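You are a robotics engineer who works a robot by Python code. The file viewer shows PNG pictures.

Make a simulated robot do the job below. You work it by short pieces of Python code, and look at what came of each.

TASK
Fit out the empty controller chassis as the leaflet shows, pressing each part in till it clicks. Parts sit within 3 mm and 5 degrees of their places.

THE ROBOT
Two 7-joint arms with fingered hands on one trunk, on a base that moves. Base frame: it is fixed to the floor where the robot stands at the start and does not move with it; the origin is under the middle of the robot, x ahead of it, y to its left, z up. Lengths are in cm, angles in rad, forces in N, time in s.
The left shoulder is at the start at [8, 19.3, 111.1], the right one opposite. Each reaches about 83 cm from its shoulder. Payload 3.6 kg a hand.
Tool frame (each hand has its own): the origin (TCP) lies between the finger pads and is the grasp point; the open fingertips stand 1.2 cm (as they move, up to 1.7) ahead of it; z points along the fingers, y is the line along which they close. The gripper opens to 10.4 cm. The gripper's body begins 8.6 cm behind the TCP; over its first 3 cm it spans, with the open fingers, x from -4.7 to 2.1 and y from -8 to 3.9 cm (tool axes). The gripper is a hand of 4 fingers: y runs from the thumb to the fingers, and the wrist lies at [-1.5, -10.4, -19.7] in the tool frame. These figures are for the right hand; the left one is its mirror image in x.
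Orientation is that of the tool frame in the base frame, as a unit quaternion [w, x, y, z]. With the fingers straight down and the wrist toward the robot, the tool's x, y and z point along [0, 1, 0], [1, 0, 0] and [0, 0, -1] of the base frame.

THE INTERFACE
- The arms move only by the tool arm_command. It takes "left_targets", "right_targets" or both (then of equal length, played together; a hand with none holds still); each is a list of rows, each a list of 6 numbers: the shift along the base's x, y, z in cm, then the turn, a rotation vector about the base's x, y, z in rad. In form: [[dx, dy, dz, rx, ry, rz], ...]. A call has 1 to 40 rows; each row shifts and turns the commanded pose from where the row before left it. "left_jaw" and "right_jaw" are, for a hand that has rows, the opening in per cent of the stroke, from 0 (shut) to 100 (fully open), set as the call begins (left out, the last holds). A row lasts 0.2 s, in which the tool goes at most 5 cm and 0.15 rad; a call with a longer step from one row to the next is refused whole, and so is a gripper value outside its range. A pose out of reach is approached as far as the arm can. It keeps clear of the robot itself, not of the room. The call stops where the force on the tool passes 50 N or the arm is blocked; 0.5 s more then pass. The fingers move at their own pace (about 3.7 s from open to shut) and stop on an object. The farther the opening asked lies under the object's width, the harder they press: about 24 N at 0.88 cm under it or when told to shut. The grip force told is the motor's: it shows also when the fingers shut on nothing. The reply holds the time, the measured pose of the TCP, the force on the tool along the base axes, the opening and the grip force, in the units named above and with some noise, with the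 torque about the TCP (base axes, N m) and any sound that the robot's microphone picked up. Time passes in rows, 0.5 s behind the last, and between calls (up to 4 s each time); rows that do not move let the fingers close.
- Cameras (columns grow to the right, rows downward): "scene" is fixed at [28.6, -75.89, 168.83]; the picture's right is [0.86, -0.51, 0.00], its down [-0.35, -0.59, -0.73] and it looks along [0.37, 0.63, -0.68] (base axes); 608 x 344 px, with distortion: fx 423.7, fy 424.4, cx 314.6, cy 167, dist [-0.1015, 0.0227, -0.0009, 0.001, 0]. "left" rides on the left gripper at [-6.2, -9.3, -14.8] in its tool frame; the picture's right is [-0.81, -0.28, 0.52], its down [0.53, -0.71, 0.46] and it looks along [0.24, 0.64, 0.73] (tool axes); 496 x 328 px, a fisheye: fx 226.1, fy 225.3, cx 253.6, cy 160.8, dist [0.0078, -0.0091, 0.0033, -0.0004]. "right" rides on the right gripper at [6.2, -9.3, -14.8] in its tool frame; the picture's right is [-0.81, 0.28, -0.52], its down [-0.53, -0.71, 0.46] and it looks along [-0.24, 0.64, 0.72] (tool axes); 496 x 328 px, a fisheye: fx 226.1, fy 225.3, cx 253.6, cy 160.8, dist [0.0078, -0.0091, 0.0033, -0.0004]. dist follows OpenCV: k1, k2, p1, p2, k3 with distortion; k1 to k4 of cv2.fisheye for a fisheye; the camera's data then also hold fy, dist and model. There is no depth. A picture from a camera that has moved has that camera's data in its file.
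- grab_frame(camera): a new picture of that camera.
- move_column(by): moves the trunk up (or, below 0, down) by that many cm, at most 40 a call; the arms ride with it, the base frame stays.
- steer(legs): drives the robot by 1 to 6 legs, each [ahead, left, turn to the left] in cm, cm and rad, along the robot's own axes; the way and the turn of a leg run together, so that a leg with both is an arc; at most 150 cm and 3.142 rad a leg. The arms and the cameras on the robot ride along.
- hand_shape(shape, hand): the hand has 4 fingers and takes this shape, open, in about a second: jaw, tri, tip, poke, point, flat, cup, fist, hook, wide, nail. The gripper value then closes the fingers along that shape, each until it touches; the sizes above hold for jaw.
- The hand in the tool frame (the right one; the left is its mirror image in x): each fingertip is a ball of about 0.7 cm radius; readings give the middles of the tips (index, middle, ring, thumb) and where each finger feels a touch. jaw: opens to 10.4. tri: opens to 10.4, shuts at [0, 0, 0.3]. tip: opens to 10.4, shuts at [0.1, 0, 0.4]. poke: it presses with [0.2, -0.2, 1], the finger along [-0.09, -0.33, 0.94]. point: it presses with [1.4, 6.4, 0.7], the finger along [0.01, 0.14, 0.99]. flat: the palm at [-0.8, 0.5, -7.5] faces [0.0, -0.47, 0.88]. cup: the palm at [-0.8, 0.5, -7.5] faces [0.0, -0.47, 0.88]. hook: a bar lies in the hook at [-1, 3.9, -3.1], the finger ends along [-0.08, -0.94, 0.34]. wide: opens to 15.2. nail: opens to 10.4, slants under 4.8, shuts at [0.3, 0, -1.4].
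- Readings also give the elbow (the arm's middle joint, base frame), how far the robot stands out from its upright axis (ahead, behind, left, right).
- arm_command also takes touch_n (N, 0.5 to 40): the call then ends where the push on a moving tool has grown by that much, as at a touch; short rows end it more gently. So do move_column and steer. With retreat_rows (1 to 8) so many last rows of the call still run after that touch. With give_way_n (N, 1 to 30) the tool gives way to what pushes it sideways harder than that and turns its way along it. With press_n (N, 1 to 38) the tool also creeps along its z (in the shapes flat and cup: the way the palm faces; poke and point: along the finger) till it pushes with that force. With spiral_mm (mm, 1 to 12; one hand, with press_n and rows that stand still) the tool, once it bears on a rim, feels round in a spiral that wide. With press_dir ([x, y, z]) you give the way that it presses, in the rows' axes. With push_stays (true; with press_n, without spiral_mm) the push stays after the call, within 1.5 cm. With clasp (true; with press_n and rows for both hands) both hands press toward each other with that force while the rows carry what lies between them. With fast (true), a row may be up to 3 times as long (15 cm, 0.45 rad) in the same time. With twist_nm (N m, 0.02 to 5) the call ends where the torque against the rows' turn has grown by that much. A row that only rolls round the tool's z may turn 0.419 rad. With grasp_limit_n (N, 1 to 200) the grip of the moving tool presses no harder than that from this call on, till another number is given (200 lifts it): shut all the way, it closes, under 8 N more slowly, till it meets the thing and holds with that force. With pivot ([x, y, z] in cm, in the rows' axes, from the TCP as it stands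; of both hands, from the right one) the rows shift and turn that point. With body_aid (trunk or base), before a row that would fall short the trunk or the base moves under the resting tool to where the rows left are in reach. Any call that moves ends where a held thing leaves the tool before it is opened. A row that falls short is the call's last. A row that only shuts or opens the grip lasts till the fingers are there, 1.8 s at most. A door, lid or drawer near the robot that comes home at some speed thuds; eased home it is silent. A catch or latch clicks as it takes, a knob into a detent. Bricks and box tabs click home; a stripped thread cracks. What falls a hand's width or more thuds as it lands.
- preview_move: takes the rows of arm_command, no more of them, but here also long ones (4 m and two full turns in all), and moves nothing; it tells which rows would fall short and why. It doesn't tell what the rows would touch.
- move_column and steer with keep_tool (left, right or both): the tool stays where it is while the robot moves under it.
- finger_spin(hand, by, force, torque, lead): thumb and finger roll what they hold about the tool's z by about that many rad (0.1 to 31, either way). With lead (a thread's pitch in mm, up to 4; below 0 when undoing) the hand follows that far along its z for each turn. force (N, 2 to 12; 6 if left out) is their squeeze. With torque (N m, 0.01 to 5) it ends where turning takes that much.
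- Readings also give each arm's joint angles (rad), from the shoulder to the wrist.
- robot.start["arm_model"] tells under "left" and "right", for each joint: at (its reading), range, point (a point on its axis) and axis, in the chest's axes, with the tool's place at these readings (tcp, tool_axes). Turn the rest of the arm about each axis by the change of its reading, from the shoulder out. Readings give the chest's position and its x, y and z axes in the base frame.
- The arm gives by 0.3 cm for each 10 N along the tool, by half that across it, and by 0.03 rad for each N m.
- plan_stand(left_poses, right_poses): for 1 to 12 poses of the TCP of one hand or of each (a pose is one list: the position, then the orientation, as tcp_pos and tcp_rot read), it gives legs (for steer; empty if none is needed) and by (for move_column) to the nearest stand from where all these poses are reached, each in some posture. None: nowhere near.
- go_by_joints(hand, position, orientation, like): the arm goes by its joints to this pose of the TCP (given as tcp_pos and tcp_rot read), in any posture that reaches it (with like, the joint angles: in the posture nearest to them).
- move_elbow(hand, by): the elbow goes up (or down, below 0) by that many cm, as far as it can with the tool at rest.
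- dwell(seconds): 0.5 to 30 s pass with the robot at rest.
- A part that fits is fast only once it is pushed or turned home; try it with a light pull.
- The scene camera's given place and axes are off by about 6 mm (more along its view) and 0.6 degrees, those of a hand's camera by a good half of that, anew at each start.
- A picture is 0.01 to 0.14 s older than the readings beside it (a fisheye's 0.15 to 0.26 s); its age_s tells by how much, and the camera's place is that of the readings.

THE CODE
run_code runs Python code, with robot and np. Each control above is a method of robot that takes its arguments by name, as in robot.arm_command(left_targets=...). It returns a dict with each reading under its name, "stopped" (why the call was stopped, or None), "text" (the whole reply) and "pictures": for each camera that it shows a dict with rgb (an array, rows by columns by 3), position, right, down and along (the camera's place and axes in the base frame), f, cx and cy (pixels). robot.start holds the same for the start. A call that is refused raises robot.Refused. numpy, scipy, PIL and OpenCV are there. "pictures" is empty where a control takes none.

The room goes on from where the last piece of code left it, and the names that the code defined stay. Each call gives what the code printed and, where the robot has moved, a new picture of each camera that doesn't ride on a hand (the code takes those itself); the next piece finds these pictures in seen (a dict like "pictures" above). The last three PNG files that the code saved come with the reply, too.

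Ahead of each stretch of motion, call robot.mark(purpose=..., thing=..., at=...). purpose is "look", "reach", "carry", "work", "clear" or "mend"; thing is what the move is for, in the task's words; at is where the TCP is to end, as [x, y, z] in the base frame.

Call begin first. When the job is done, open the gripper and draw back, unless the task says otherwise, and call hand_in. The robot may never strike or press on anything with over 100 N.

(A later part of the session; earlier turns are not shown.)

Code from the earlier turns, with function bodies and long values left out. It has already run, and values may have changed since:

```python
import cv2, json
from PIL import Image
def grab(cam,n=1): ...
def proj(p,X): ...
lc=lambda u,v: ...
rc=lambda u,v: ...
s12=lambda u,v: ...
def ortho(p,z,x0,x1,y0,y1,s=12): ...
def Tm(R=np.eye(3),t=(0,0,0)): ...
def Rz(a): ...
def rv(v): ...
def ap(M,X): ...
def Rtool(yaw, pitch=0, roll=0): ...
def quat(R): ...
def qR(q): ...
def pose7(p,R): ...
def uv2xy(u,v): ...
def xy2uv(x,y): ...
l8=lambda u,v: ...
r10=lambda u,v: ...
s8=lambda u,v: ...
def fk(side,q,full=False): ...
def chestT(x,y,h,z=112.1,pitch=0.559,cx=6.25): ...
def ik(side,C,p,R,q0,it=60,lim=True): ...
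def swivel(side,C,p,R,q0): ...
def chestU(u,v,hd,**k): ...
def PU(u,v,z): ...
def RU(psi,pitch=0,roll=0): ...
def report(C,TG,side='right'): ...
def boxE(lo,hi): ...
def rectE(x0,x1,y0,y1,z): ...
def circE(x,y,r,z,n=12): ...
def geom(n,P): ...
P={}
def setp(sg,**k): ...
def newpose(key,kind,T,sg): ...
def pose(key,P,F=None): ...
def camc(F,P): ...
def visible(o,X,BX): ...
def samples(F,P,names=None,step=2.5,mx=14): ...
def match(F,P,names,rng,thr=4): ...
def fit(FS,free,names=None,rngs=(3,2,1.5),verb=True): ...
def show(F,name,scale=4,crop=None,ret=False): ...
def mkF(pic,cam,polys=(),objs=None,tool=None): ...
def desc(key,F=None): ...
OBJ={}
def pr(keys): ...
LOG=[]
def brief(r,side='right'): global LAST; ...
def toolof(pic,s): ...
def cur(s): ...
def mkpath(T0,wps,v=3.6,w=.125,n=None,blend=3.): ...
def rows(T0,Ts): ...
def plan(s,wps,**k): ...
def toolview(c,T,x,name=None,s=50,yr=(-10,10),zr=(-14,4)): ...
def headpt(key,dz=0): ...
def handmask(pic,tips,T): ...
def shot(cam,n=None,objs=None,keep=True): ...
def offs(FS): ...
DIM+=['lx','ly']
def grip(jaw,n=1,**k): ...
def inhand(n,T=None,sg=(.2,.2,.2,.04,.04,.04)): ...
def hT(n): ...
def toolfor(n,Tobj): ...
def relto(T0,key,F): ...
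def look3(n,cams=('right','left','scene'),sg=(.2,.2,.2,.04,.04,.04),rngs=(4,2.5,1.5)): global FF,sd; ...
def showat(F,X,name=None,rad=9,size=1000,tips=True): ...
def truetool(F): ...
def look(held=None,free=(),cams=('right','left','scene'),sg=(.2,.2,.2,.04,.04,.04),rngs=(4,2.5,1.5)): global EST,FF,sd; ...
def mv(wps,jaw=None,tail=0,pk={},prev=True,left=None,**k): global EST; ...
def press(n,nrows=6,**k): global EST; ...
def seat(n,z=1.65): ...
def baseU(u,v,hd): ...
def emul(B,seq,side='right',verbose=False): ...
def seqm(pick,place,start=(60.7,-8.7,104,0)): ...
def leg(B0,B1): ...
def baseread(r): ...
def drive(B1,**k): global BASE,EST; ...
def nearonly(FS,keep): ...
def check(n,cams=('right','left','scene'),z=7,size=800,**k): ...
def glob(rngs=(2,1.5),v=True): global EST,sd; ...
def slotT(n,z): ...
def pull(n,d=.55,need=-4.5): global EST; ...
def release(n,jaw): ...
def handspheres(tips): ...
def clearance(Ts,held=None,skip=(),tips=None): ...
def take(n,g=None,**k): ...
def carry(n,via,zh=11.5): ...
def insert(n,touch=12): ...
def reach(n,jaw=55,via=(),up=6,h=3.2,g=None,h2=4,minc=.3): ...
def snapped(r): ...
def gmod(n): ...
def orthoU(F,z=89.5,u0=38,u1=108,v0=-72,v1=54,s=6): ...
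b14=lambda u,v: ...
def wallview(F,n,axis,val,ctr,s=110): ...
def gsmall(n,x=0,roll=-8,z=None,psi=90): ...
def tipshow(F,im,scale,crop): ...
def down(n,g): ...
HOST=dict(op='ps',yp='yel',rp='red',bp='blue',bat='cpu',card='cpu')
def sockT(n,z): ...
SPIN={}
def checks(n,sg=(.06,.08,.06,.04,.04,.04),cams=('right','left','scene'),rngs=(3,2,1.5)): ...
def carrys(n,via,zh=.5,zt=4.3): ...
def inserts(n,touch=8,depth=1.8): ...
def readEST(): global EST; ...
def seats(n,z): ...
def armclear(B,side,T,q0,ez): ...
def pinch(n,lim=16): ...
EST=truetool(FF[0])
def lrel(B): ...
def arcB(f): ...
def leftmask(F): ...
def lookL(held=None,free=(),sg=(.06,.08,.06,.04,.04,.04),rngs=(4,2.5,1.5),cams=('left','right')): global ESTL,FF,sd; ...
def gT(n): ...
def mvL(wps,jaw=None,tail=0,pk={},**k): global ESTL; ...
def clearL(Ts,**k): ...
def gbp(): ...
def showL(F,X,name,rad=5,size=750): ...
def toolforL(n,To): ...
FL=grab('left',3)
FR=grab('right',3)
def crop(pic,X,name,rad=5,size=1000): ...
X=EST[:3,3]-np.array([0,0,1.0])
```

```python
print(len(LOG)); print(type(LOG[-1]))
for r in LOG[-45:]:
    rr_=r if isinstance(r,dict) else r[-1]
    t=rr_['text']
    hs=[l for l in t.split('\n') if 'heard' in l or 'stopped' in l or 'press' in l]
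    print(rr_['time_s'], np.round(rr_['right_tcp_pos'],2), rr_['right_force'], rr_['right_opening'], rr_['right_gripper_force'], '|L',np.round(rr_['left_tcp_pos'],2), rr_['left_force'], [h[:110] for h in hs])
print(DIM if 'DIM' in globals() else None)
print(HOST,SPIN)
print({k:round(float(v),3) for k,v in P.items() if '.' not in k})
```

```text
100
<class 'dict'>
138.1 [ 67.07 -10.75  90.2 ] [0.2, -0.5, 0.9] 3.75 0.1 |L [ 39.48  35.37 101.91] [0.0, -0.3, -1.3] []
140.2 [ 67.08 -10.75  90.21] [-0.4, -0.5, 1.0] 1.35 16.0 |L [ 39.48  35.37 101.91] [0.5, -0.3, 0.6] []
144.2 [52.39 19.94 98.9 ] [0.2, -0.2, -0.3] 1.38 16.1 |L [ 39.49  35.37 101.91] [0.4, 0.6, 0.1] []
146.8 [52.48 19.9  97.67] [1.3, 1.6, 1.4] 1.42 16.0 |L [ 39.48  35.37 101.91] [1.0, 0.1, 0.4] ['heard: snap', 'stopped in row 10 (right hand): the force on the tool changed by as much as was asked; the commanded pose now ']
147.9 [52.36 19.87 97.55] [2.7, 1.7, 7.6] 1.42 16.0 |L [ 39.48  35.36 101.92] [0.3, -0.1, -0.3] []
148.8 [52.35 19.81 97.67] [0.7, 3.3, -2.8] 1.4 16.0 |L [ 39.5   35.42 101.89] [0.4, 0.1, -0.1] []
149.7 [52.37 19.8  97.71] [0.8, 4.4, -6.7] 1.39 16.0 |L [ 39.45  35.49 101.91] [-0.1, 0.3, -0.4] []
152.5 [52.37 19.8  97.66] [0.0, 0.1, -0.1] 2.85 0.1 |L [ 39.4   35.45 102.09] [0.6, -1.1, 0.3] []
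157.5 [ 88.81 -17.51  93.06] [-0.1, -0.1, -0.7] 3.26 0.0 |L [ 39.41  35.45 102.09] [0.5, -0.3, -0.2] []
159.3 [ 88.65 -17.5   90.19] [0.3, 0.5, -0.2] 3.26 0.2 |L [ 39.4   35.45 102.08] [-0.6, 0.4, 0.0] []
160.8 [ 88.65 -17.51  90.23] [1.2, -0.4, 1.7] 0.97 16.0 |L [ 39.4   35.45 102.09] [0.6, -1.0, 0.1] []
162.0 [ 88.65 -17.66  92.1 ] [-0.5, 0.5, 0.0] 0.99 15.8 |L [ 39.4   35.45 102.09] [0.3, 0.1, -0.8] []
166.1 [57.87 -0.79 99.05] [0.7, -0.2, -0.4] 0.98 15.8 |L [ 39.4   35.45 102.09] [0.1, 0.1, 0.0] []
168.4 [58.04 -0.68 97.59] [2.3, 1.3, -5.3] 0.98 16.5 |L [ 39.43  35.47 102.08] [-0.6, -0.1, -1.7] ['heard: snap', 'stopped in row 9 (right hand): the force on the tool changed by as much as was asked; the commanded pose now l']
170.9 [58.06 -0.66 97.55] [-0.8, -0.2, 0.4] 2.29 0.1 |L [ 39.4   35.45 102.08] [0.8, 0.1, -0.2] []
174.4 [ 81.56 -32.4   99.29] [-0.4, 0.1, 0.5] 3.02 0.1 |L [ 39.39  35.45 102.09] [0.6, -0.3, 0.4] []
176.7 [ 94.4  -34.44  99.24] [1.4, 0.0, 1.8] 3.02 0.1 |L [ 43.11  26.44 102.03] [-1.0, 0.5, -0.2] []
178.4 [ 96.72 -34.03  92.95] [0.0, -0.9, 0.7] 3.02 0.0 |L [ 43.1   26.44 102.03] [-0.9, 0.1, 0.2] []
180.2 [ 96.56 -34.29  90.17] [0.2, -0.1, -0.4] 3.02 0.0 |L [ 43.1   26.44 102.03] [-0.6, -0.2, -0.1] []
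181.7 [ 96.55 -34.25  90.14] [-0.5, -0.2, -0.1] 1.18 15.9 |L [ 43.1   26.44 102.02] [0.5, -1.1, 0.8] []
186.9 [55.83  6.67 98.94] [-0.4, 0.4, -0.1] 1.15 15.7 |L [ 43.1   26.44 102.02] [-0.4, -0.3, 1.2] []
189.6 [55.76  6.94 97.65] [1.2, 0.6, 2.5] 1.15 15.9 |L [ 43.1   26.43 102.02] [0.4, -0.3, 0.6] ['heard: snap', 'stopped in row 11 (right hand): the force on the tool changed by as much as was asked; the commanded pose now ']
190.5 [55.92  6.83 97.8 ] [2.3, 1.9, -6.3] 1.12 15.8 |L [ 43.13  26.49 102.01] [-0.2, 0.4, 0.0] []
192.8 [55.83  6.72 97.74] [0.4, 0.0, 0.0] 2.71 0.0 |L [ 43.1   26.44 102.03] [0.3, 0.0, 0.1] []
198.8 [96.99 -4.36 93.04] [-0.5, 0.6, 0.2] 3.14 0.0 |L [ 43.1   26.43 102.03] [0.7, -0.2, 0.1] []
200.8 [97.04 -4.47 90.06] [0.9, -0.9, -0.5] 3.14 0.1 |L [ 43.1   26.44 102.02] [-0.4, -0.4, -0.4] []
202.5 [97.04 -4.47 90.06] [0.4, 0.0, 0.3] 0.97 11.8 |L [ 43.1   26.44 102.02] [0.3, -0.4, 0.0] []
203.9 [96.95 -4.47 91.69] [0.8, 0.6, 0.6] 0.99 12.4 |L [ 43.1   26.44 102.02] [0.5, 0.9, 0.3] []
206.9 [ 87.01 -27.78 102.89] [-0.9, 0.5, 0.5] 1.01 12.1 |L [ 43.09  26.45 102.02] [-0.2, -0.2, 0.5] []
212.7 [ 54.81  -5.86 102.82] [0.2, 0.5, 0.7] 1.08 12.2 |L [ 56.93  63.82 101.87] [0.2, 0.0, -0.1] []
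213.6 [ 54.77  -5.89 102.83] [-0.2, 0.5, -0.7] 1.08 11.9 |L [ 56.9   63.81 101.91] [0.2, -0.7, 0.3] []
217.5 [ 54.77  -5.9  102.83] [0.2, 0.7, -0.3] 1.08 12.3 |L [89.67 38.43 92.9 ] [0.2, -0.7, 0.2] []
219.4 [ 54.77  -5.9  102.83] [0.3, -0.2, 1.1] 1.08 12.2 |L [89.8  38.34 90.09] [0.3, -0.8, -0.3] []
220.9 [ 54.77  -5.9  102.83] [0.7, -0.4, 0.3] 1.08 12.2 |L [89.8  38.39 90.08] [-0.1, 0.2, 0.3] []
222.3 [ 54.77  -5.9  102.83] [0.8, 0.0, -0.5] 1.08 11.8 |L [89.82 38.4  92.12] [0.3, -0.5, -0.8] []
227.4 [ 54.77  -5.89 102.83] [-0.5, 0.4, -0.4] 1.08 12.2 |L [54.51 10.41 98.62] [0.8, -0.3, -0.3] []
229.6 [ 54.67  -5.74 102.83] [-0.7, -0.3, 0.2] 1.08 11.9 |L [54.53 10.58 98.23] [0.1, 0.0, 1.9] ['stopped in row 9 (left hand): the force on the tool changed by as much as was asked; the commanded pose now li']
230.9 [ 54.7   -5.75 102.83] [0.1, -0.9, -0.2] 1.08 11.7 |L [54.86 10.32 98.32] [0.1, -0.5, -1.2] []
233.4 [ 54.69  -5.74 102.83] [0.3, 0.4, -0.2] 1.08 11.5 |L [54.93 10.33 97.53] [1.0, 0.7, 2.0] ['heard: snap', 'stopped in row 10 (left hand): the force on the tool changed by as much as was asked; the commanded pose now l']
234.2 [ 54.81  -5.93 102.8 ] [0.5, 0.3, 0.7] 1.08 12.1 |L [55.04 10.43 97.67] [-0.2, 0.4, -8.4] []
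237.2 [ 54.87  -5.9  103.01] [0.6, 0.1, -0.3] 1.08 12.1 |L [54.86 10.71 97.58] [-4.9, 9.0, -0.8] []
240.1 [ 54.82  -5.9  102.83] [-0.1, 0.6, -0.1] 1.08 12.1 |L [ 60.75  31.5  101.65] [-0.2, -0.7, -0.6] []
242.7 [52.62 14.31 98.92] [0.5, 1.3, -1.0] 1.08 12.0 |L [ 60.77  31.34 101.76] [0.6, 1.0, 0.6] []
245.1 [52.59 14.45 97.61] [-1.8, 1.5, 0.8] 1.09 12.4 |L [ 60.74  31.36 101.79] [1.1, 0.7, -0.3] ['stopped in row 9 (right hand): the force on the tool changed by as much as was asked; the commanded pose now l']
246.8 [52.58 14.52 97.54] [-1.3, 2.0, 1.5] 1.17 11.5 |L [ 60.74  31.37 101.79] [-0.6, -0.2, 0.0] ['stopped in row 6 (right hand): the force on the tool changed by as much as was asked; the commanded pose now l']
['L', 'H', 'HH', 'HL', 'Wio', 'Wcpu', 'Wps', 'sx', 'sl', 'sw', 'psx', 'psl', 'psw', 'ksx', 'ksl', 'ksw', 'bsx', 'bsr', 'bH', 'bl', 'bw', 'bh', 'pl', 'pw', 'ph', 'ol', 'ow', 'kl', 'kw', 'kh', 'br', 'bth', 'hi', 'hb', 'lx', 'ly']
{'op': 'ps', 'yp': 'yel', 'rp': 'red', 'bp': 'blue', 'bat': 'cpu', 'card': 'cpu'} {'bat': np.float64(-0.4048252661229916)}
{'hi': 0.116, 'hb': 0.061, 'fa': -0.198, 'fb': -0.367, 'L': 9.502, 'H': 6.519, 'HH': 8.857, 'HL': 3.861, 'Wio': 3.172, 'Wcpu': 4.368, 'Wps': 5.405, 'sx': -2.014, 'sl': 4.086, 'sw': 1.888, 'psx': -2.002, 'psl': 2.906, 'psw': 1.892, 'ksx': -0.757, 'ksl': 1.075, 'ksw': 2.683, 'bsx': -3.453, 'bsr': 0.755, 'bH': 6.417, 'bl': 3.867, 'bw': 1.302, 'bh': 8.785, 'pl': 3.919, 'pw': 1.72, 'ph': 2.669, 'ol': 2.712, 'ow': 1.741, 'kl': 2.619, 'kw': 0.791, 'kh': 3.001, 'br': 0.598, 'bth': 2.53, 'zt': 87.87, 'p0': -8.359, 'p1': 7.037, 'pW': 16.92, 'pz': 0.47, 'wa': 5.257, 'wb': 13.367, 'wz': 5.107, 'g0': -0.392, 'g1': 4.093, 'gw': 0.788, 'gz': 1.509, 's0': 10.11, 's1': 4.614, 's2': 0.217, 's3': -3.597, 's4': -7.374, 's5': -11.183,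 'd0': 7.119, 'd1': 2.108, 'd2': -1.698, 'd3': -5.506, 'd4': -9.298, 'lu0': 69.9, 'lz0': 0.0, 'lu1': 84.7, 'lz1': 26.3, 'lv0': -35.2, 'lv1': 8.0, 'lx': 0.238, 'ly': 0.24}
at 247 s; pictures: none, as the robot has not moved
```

```python
for r in LOG[:56]:
    t=r['text']
    hs=[l for l in t.split('\n') if 'heard' in l or 'stopped' in l or 'press' in l]
    if hs: print(r['time_s'], np.round(r['right_tcp_pos'],2), r['right_force'], r['right_opening'], r['right_gripper_force'], [h[:130] for h in hs])
for r in LOG[-20:]:
    print(r['time_s'], r['right_tcp_pos'], r['right_tcp_rot'], r['right_opening'], r['right_fingertips'][0], r['right_fingertips'][3], r.get('right_touch'), r['right_torque'])
print(sockT('bat',0))
print(pose('cpuS',P,None) if True else 0)
```

```text
14.8 [61.08  7.9  97.77] [0.3, 3.7, 2.8] 3.01 24.2 ['heard: snap', "stopped in row 14 (right hand): the force on the tool changed by as much as was asked; the commanded pose now lies on the row's li"]
44.3 [58.21 16.02 97.63] [-0.8, -1.9, 1.9] 3.31 23.9 ['heard: snap', "stopped in row 15 (right hand): the force on the tool changed by as much as was asked; the commanded pose now lies on the row's li"]
67.1 [57.15 21.48 97.63] [-0.3, -0.3, -0.1] 2.89 23.8 ['heard: snap', "stopped in row 24 (right hand): the force on the tool changed by as much as was asked; the commanded pose now lies on the row's li"]
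89.0 [60.07 11.86 97.58] [0.4, -0.3, 1.4] 2.85 24.1 ['heard: snap', "stopped in row 14 (right hand): the force on the tool changed by as much as was asked; the commanded pose now lies on the row's li"]
108.2 [58.35  3.43 97.5 ] [-0.4, -0.2, 2.5] 0.78 24.5 ['heard: snap', "stopped in row 14 (right hand): the force on the tool changed by as much as was asked; the commanded pose now lies on the row's li"]
127.5 [63.16  0.97 97.47] [0.5, -0.4, 2.0] 3.07 24.4 ['heard: snap', "stopped in row 14 (right hand): the force on the tool changed by as much as was asked; the commanded pose now lies on the row's li"]
200.8 [97.04, -4.47, 90.06] [0.063, -0.197, 0.978, 0.04] 3.14 [0.09, 2.37, 0.41] [0.04, -2.33, 0.32] None [0.01, -0.01, -0.02]
202.5 [97.04, -4.47, 90.06] [0.063, -0.198, 0.977, 0.04] 0.97 [0.3, 0.9, 0.4] [0.01, -1.44, 0.34] [[0.19, 0.47, 0.38], None, None, [0.03, -0.91, 0.29]] [-0.03, -0.01, -0.03]
203.9 [96.95, -4.47, 91.69] [0.063, -0.198, 0.977, 0.04] 0.99 [0.2, 0.9, 0.41] [0.1, -1.42, 0.24] [[0.15, 0.55, 0.33], None, None, [0.19, -0.9, 0.29]] [0.01, 0.02, 0.0]
206.9 [87.01, -27.78, 102.89] [0.055, -0.353, 0.933, 0.049] 1.01 [0.2, 0.88, 0.34] [0.2, -1.42, 0.33] [[0.16, 0.46, 0.43], None, None, [0.16, -0.92, 0.24]] [0.01, -0.02, 0.05]
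212.7 [54.81, -5.86, 102.82] [0.067, -0.007, 0.997, 0.027] 1.08 [0.2, 0.88, 0.34] [0.18, -1.4, 0.19] [[0.14, 0.47, 0.43], None, None, [0.19, -0.91, 0.24]] [-0.02, -0.02, -0.03]
213.6 [54.77, -5.89, 102.83] [0.067, -0.008, 0.997, 0.027] 1.08 [0.2, 0.88, 0.34] [0.18, -1.4, 0.19] [[0.23, 0.55, 0.42], None, None, [0.15, -0.9, 0.23]] [0.01, 0.01, -0.03]
217.5 [54.77, -5.9, 102.83] [0.067, -0.008, 0.997, 0.027] 1.08 [0.2, 0.88, 0.34] [0.18, -1.4, 0.19] [[0.24, 0.53, 0.45], None, None, [0.19, -0.87, 0.27]] [-0.01, -0.03, 0.0]
219.4 [54.77, -5.9, 102.83] [0.067, -0.008, 0.997, 0.027] 1.08 [0.2, 0.88, 0.34] [0.18, -1.4, 0.19] [[0.26, 0.49, 0.4], None, None, [0.26, -0.93, 0.29]] [-0.01, 0.03, -0.02]
220.9 [54.77, -5.9, 102.83] [0.067, -0.008, 0.997, 0.027] 1.08 [0.2, 0.88, 0.34] [0.18, -1.4, 0.19] [[0.22, 0.54, 0.4], None, None, [0.16, -0.89, 0.3]] [0.0, -0.03, 0.01]
222.3 [54.77, -5.9, 102.83] [0.067, -0.008, 0.997, 0.027] 1.08 [0.2, 0.88, 0.34] [0.18, -1.4, 0.19] [[0.16, 0.44, 0.42], None, None, [0.23, -0.95, 0.26]] [0.0, -0.02, 0.0]
227.4 [54.77, -5.89, 102.83] [0.067, -0.008, 0.997, 0.027] 1.08 [0.2, 0.88, 0.34] [0.18, -1.4, 0.19] [[0.24, 0.45, 0.47], None, None, [0.2, -0.95, 0.32]] [0.03, 0.0, -0.01]
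229.6 [54.67, -5.74, 102.83] [0.067, -0.008, 0.997, 0.027] 1.08 [0.2, 0.88, 0.34] [0.18, -1.4, 0.19] [[0.24, 0.55, 0.47], None, None, [0.21, -0.86, 0.32]] [-0.04, -0.02, 0.03]
230.9 [54.7, -5.75, 102.83] [0.067, -0.008, 0.997, 0.027] 1.08 [0.2, 0.88, 0.34] [0.18, -1.4, 0.19] [[0.16, 0.53, 0.41], None, None, [0.16, -0.94, 0.33]] [0.0, 0.01, 0.01]
233.4 [54.69, -5.74, 102.83] [0.067, -0.007, 0.997, 0.027] 1.08 [0.2, 0.88, 0.34] [0.18, -1.4, 0.19] [[0.22, 0.45, 0.42], None, None, [0.28, -0.93, 0.32]] [0.0, 0.01, 0.02]
234.2 [54.81, -5.93, 102.8] [0.067, -0.007, 0.997, 0.027] 1.08 [0.2, 0.88, 0.34] [0.18, -1.4, 0.19] [[0.22, 0.49, 0.35], None, None, [0.21, -0.93, 0.31]] [0.03, 0.0, 0.0]
237.2 [54.87, -5.9, 103.01] [0.068, -0.008, 0.997, 0.026] 1.08 [0.2, 0.88, 0.34] [0.18, -1.4, 0.19] [[0.19, 0.5, 0.35], None, None, [0.25, -0.93, 0.34]] [-0.01, -0.01, 0.0]
240.1 [54.82, -5.9, 102.83] [0.068, -0.007, 0.997, 0.027] 1.08 [0.2, 0.88, 0.34] [0.18, -1.4, 0.19] [[0.17, 0.54, 0.44], None, None, [0.23, -0.93, 0.24]] [0.01, 0.01, 0.02]
242.7 [52.62, 14.31, 98.92] [0.097, -0.141, 0.985, 0.009] 1.08 [0.2, 0.88, 0.34] [0.18, -1.4, 0.19] [[0.19, 0.42, 0.37], None, None, [0.17, -0.94, 0.33]] [0.0, 0.0, -0.03]
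245.1 [52.59, 14.45, 97.61] [0.092, -0.145, 0.985, 0.005] 1.09 [0.03, 0.99, 0.49] [0.09, -1.29, 0.21] [[0.07, 0.55, 0.43], None, None, [0.15, -0.78, 0.15]] [0.0, 0.02, 0.03]
246.8 [52.58, 14.52, 97.54] [0.093, -0.145, 0.985, 0.005] 1.17 [0.03, 0.99, 0.49] [0.05, -1.38, 0.23] [[0.13, 0.6, 0.36], None, None, [0.13, -0.91, 0.14]] [0.03, 0.01, 0.02]
[[ 0.993  0.115  0.    52.498]
 [-0.115  0.993  0.    14.255]
 [ 0.     0.     1.    95.987]
 [ 0.     0.     0.     1.   ]]
[[ 0.956 -0.293 -0.008 55.85 ]
 [ 0.293  0.956 -0.008 15.316]
 [ 0.01   0.005  1.    89.502]
 [ 0.     0.     0.     1.   ]]
at 247 s; pictures: none, as the robot has not moved
```

```python
F=FF[0]; c=camc(F,P)
print(F['cam'])
Ts_=sockT('bat',0)
im=np.clip(FR['rgbf'],0,255).astype(np.uint8)
u0=proj(c,Ts_[:3,3]+[0,0,1])[0]; r_=22; s=22
x0,y0=int(u0[0])-r_,int(u0[1])-r_
cr_=cv2.resize(im[y0:y0+2*r_,x0:x0+2*r_],None,fx=s,fy=s,interpolation=cv2.INTER_CUBIC)
cr_=np.clip(255*(cr_/255.)**0.7,0,255).astype(np.uint8).copy()
a=np.linspace(0,2*np.pi,40)
for z,rad,col in [(0,0.755,(255,0,0)),(0,0.6,(255,255,0)),(2.53-0.6,0.6,(0,255,0)),(2.53-1.0,0.6,(255,0,255))]:
    pts=Ts_[:3,3]+np.c_[rad*np.cos(a),rad*np.sin(a),0*a+z]
    for q in proj(c,pts):
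        cv2.circle(cr_,(int((q[0]-x0+.5)*s),int((q[1]-y0+.5)*s)),2,col,-1)
Image.fromarray(cr_).save('a.png')
```

```text
right
at 247 s; pictures: a.png
```

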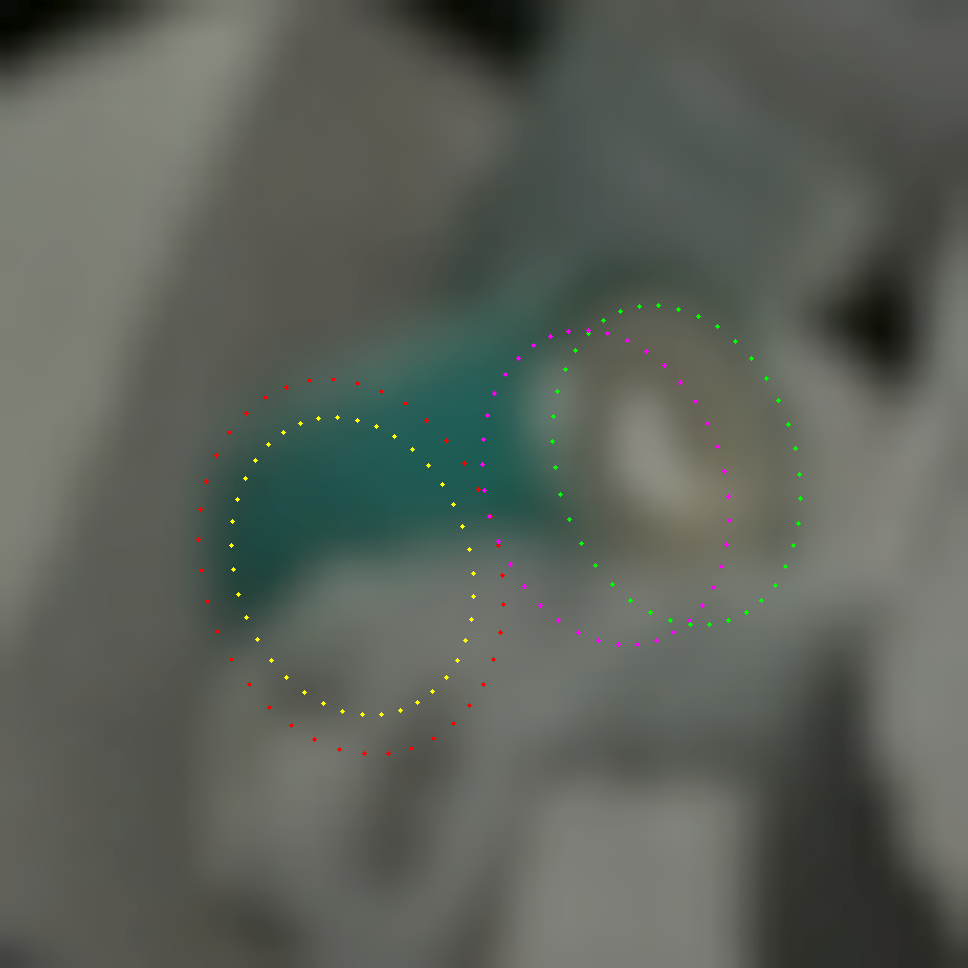

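```python
robot.mark(purpose='work',thing='battery',at=[52.5,14.5,97.2])
r=press(16,nrows=8,grasp_limit_n=20)
print(LAST['text'])
```

```text
t 248.6 stopped: None | pos [52.47, 14.44, 97.37] F [-4.2, 0.6, 17.1] Tq [0.08, 0.11, 0.04] open 0.99 grip 20.0 elbow [34.21, -16.56, 110.54] q [2.047, 0.969, -1.267, 2.004, 2.049, -1.297, -1.021]
   > left_mean force: [0.02, -0.06, 0.03]
   > right_mean force: [-3.42, 0.88, 13.05]
   > right_touch: [[0.22, 0.67, 0.73], -, -, [0.03, -0.95, 0.2]]
   > right joints allow a turn about the tool's z of: [1.222, -2.618]
   moved [ 0.011 -0.007  0.06 ]
time_s: 248.6
left_tcp_pos: [60.61, 31.39, 101.71]
left_tcp_rot: [-0.018, 0.958, 0.122, 0.259]
left_force: [0.1, 0.5, 0.4]
left_mean force: [0.02, -0.06, 0.03]
left_torque: [-0.04, 0.01, 0.0]
left_opening: 2.39
left_gripper_force: 0.1
left_shape: tip
left_fingertips: [[0.02, 1.93, 0.33], [0.84, -0.33, -4.7], [2.5, -0.81, -5.62], [-0.15, -1.95, 0.32]]
left_joint angles: [1.843, 0.78, -0.93, 2.283, 1.119, -1.428, -0.009]
left_elbow: [47.46, 65.67, 106.07]
right_tcp_pos: [52.47, 14.44, 97.37]
right_tcp_rot: [0.094, -0.146, 0.985, 0.007]
right_force: [-4.2, 0.6, 17.1]
right_mean force: [-3.42, 0.88, 13.05]
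right_torque: [0.08, 0.11, 0.04]
right_opening: 0.99
right_gripper_force: 20.0
right_shape: tip
right_fingertips: [[0.17, 0.87, 0.43], [-0.87, -0.25, -5.93], [-2.53, -0.36, -6.48], [0.05, -1.38, 0.23]]
right_touch: [[0.22, 0.67, 0.73], -, -, [0.03, -0.95, 0.2]]
right_joint angles: [2.047, 0.969, -1.267, 2.004, 2.049, -1.297, -1.021]
right_elbow: [34.21, -16.56, 110.54]
right joints allow a turn about the tool's z of: [1.222, -2.618]
trunk travel left (down, up): [-34.4, 19.2]
robot x, y, heading: [11.62, 30.13, -0.123]
stands out: [51.7, 27.6, 47.0, 50.4]
chest position: [17.6, 29.3, 112.21]
chest axes: [[0.8428, -0.1008, -0.5287], [0.1186, 0.9929, -0.0002], [0.5249, -0.0625, 0.8488]]
at 249 s; pictures: scene
```

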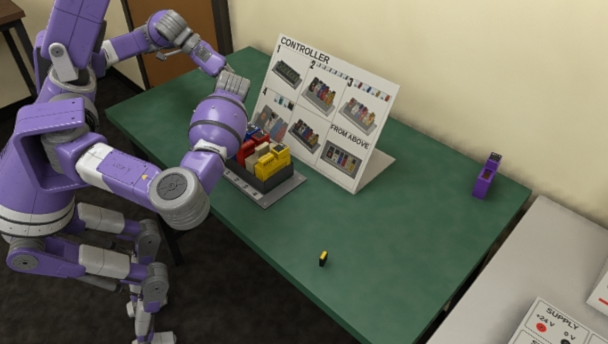

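```python
robot.mark(purpose='mend',thing='battery',at=[52.6,14.35,98.25])
dz=[0.35,0.25,0.05,0.05,0.3,0.3,0.15,0,0]
rows_=[[0,0,d,0,0,0] for d in dz]
for i in (4,5): rows_[i][0]=0.02; rows_[i][1]=-0.05
r=robot.arm_command(right_targets=rows_,right_jaw=19)
LAST=r; brief(r,'right')
print(r['right_fingertips'])
FL=grab('left',3); FR=grab('right',3)
X=sockT('bat',0)[:3,3]+[0,0,1]
crop(FL,X,'a.png',rad=4); crop(FR,X,'b.png',rad=4)
```

```text
t 250.5 stopped: None | pos [52.67, 14.34, 98.07] F [-0.4, -0.3, -0.2] Tq [0.0, -0.01, 0.02] open 1.87 grip 0.0 elbow [34.33, -16.35, 110.47] q [2.059, 0.962, -1.255, 1.991, 2.058, -1.321, -1.012]
   > left_mean force: [-0.38, 0.56, -0.17]
   > right_mean force: [-0.49, -0.24, -0.08]
   > right joints allow a turn about the tool's z of: [1.396, -2.618]
[[-0.02, 1.7, 0.35], [-0.81, -0.44, -4.84], [-2.46, -0.68, -5.61], [0.03, -1.73, 0.33]]
at 251 s; pictures: scene, a.png, b.png
```

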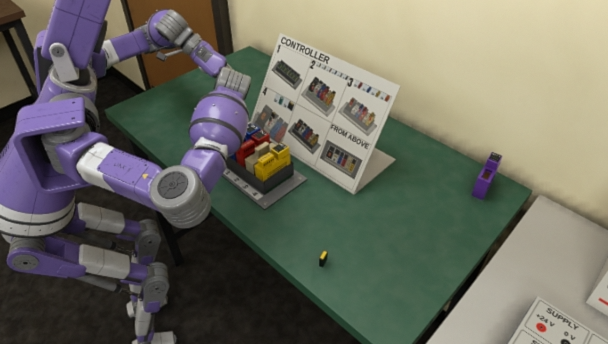

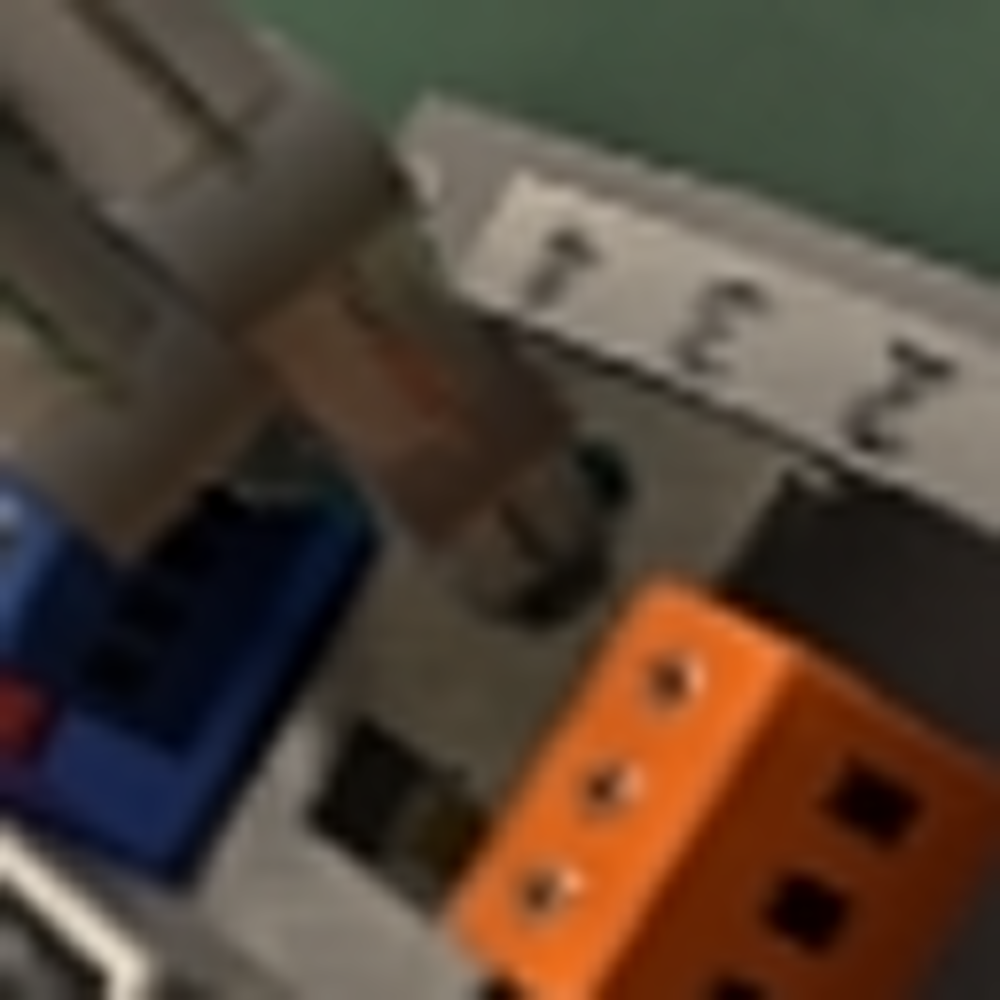

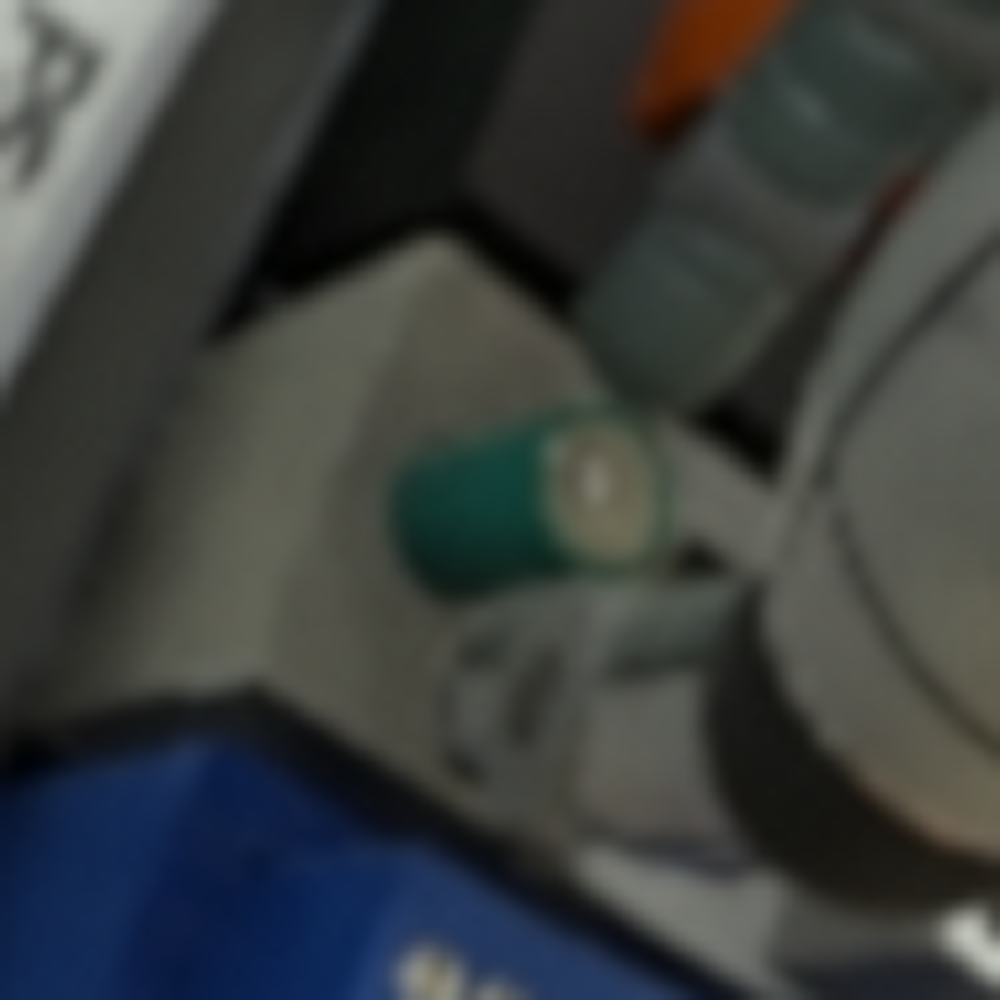

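```python
readEST()
look(cams=('right','left'))
print(EST[:3,3])
def batov(deps=(0.6,1.0),name='a.png',F=None,r_=22,s=22):
    F=FF[0] if F is None else F; c=camc(F,P)
    Ts_=sockT('bat',0)
    im=np.clip(F['pic']['rgbf'],0,255).astype(np.uint8)
    u0=proj(c,Ts_[:3,3]+[0,0,1])[0]
    x0,y0=int(u0[0])-r_,int(u0[1])-r_
    cr_=cv2.resize(im[y0:y0+2*r_,x0:x0+2*r_],None,fx=s,fy=s,interpolation=cv2.INTER_CUBIC)
    cr_=np.clip(255*(cr_/255.)**0.7,0,255).astype(np.uint8).copy()
    a=np.linspace(0,2*np.pi,40)
    for z,rad,col in [(0,0.755,(255,0,0)),(0,0.6,(255,255,0)),(2.53-deps[0],0.6,(0,255,0)),(2.53-deps[1],0.6,(255,0,255))]:
        pts=Ts_[:3,3]+np.c_[rad*np.cos(a),rad*np.sin(a),0*a+z]
        for q in proj(c,pts):
            cv2.circle(cr_,(int((q[0]-x0+.5)*s),int((q[1]-y0+.5)*s)),2,col,-1)
    Image.fromarray(cr_).save(name)
batov()
showat(FF[0],sockT('bat',0)[:3,3]+[0,0,1],'b.png',rad=7)
```

```text
fit [(554, 0.12), (503, 0.13)]
f117.x -0.129±0.009, f117.y -0.017±0.008, f117.z -0.121±0.017, f118.x -0.029±0.011, f118.y -0.056±0.020, f118.z -0.087±0.018
seen tcp [52.682 14.347 98.047] - expected [-0.058 -0.005 -0.072] rot [-0.  0. -0.]
[52.682 14.347 98.047]
at 251 s; pictures: a.png, b.png
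```

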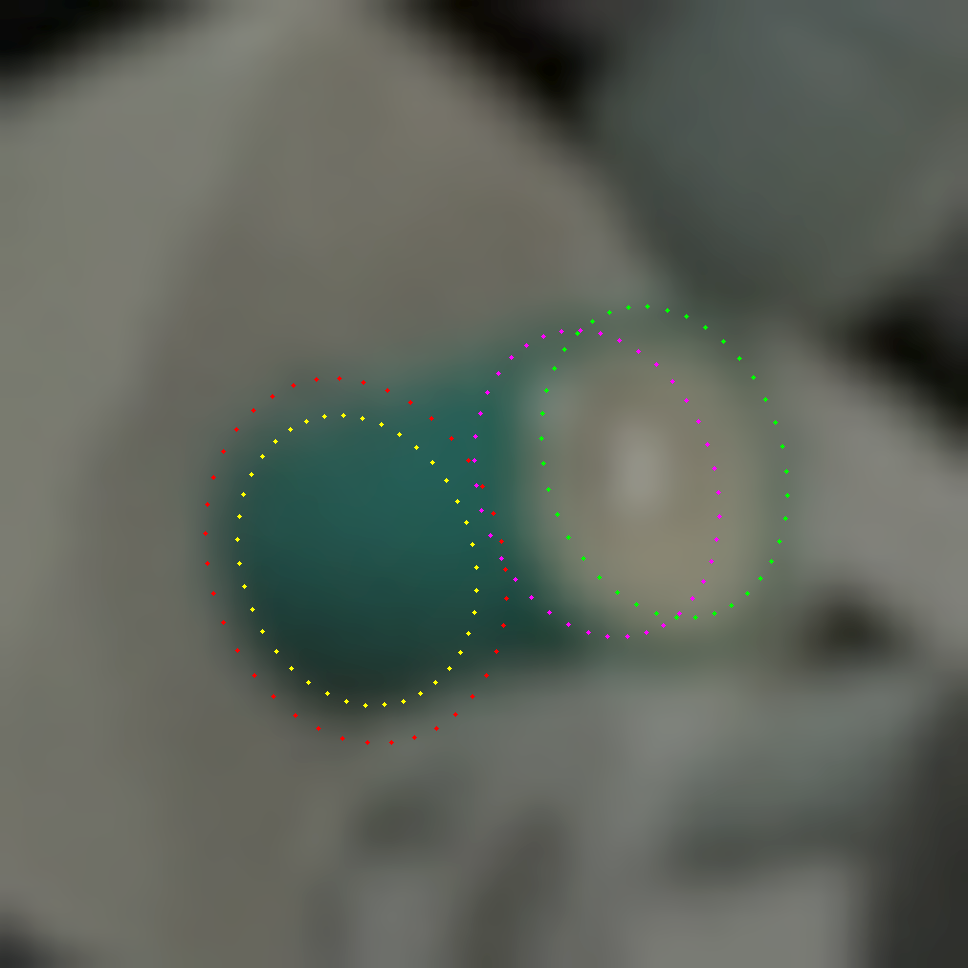

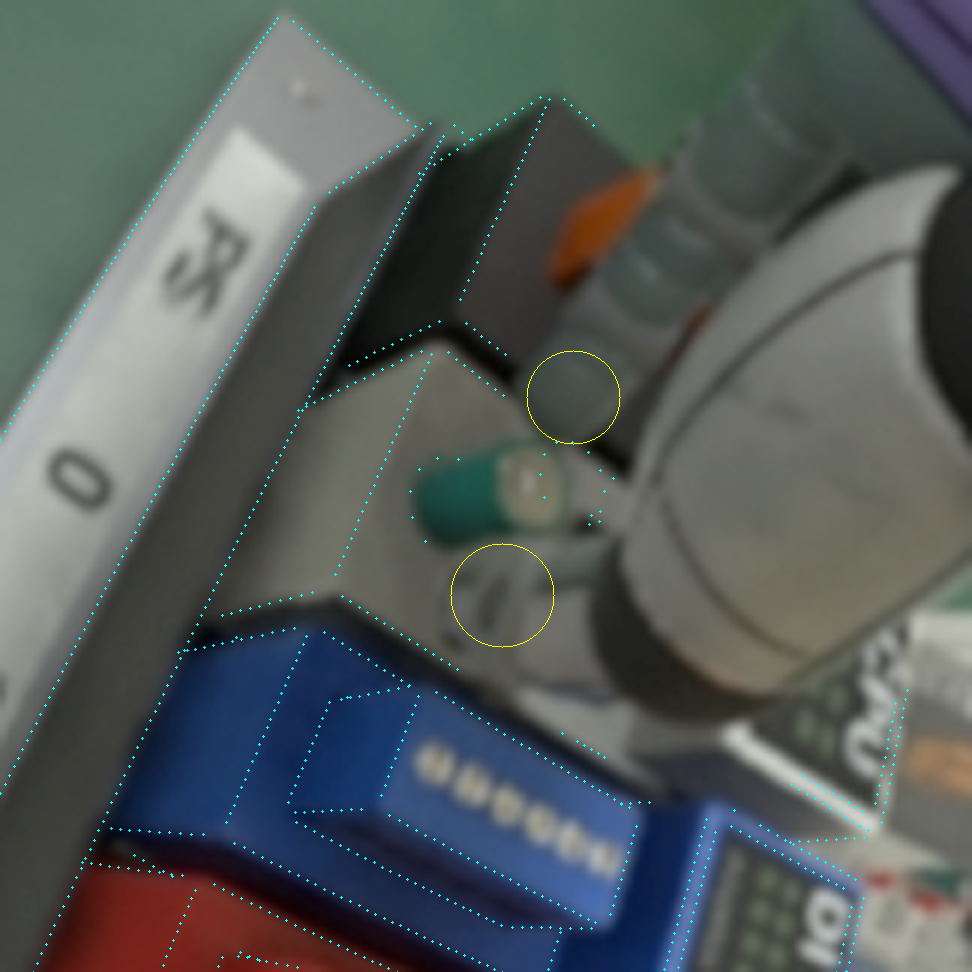

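```python
robot.mark(purpose='mend',thing='battery',at=[52.55,14.38,97.85])
r=robot.arm_command(right_targets=[[-0.12,0.03,-0.2,0,0,0]]+[[0]*6]*4,right_jaw=0,grasp_limit_n=20)
LAST=r; brief(r,'right'); print(r['right_fingertips'])
readEST(); look(cams=('right','left')); batov()
```

```text
t 252.0 stopped: None | pos [52.59, 14.37, 97.96] F [0.5, 1.1, 1.3] Tq [0.02, -0.03, -0.07] open 0.72 grip 19.9 elbow [34.24, -16.65, 110.46] q [2.054, 0.965, -1.255, 2.0, 2.053, -1.314, -1.011]
   > left_mean force: [-0.09, -0.01, 0.0]
   > right_mean force: [0.59, 1.12, 0.37]
   > right_touch: [[0.26, 0.74, 0.42], -, -, [0.06, -0.82, 0.24]]
   > right joints allow a turn about the tool's z of: [1.222, -2.618]
[[0.17, 0.99, 0.4], [-0.76, -0.31, -5.45], [-2.49, -0.7, -6.33], [0.06, -1.21, 0.2]]
fit [(550, 0.14), (516, 0.13)]
f119.x -0.001±0.009, f119.y 0.078±0.008, f119.z -0.196±0.018, f120.x -0.036±0.011, f120.y -0.062±0.019, f120.z -0.088±0.017
seen tcp [52.568 14.373 97.859] - expected [-0.012  0.041 -0.148] rot [-0. -0. -0.]
at 252 s; pictures: scene, a.png
```

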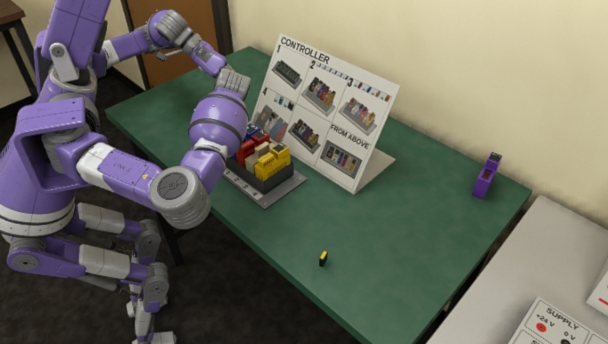

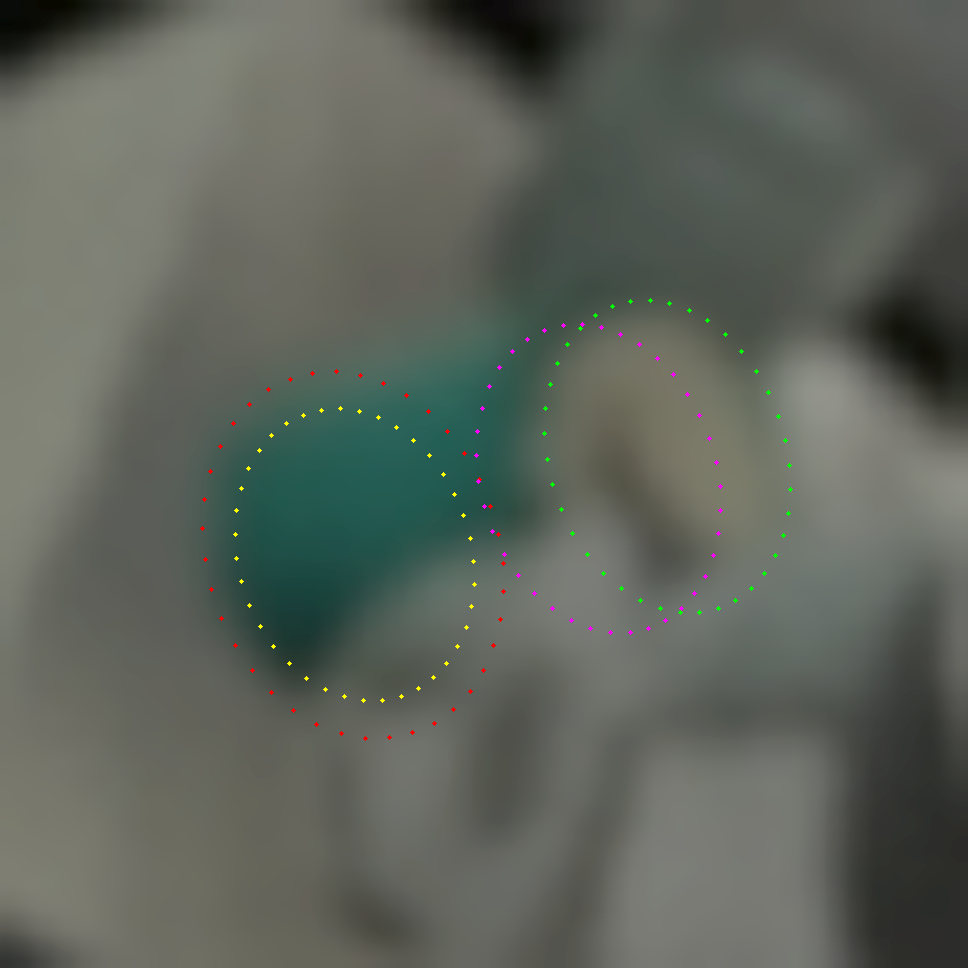

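```python
robot.mark(purpose='work',thing='battery',at=[52.55,14.38,97.5])
r=press(16,nrows=7)
print(LAST['right_fingertips'], [l for l in LAST['text'].split('\n') if 'heard' in l])
readEST(); look(cams=('right','left')); batov()
```

```text
t 253.6 stopped: None | pos [52.74, 14.35, 97.67] F [-0.9, -1.1, 15.0] Tq [0.0, 0.02, -0.05] open 0.78 grip 19.6 elbow [34.22, -16.59, 110.38] q [2.04, 0.965, -1.255, 1.998, 2.044, -1.307, -1.019]
   > left_mean force: [0.05, 0.03, -0.05]
   > right_mean force: [-0.89, -0.22, 12.46]
   > right_touch: [[0.2, 0.7, 0.4], -, -, [-0.02, -0.7, 0.1]]
   > right joints allow a turn about the tool's z of: [1.222, -2.618]
   > heard: snap
   moved [ 0.085 -0.028 -0.188]
[[0.17, 0.99, 0.4], [-0.79, -0.19, -5.82], [-2.53, -0.52, -6.46], [0.06, -1.21, 0.2]] ['heard: snap']
fit [(557, 0.14), (508, 0.14)]
f121.x 0.090±0.010, f121.y 0.065±0.008, f121.z -0.198±0.018, f122.x -0.103±0.011, f122.y -0.040±0.019, f122.z -0.108±0.017
seen tcp [52.656 14.405 97.474] - expected [ 0.003  0.06  -0.197] rot [0. 0. 0.]
at 254 s; pictures: scene, a.png
```

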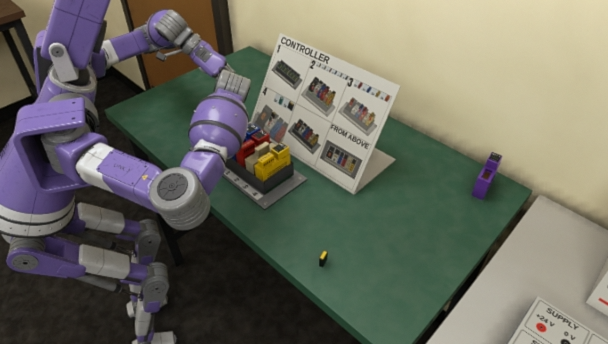

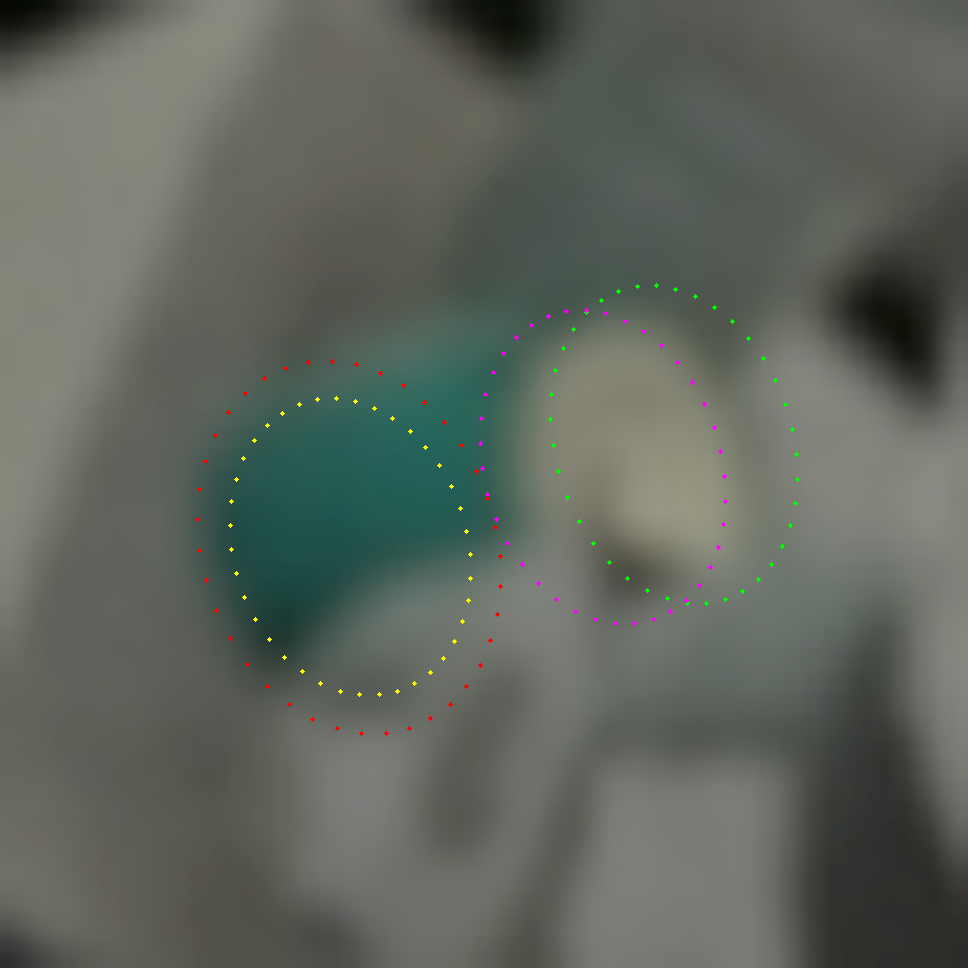

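```python
robot.mark(purpose='work',thing='battery',at=[52.65,14.38,97.8])
r=robot.arm_command(right_targets=[[0,0,0.35,0,0,0],[0,0,0.35,0,0,0],[0,0,0.28,0,0,0],[0]*6,[0]*6])
LAST=r; LOG.append(r); brief(r,'right'); print(r['right_fingertips'])
readEST(); look(cams=('right','left')); batov(deps=(0.65,0.85))
```

```text
t 254.7 stopped: None | pos [52.78, 14.38, 97.71] F [-0.6, 1.4, 1.0] Tq [0.02, 0.02, 0.03] open 0.74 grip 19.6 elbow [34.32, -16.35, 110.22] q [2.044, 0.96, -1.25, 1.995, 2.047, -1.318, -1.012]
   > left_mean force: [-0.24, 0.03, 0.05]
   > right_mean force: [-1.31, 0.93, 0.23]
   > right_touch: [[0.2, 0.72, 0.41], -, -, [0.08, -0.81, 0.16]]
   > right joints allow a turn about the tool's z of: [1.396, -2.618]
[[0.17, 0.99, 0.4], [-0.79, -0.19, -5.82], [-2.48, -0.46, -6.49], [0.13, -1.25, 0.21]]
fit [(546, 0.13), (520, 0.14)]
f123.x -0.012±0.009, f123.y 0.144±0.008, f123.z -0.139±0.017, f124.x -0.266±0.011, f124.y -0.081±0.020, f124.z -0.137±0.018
seen tcp [52.682 14.413 97.643] - expected [-0.055  0.088 -0.103] rot [-0. -0. -0.]
at 255 s; pictures: scene, a.png
```

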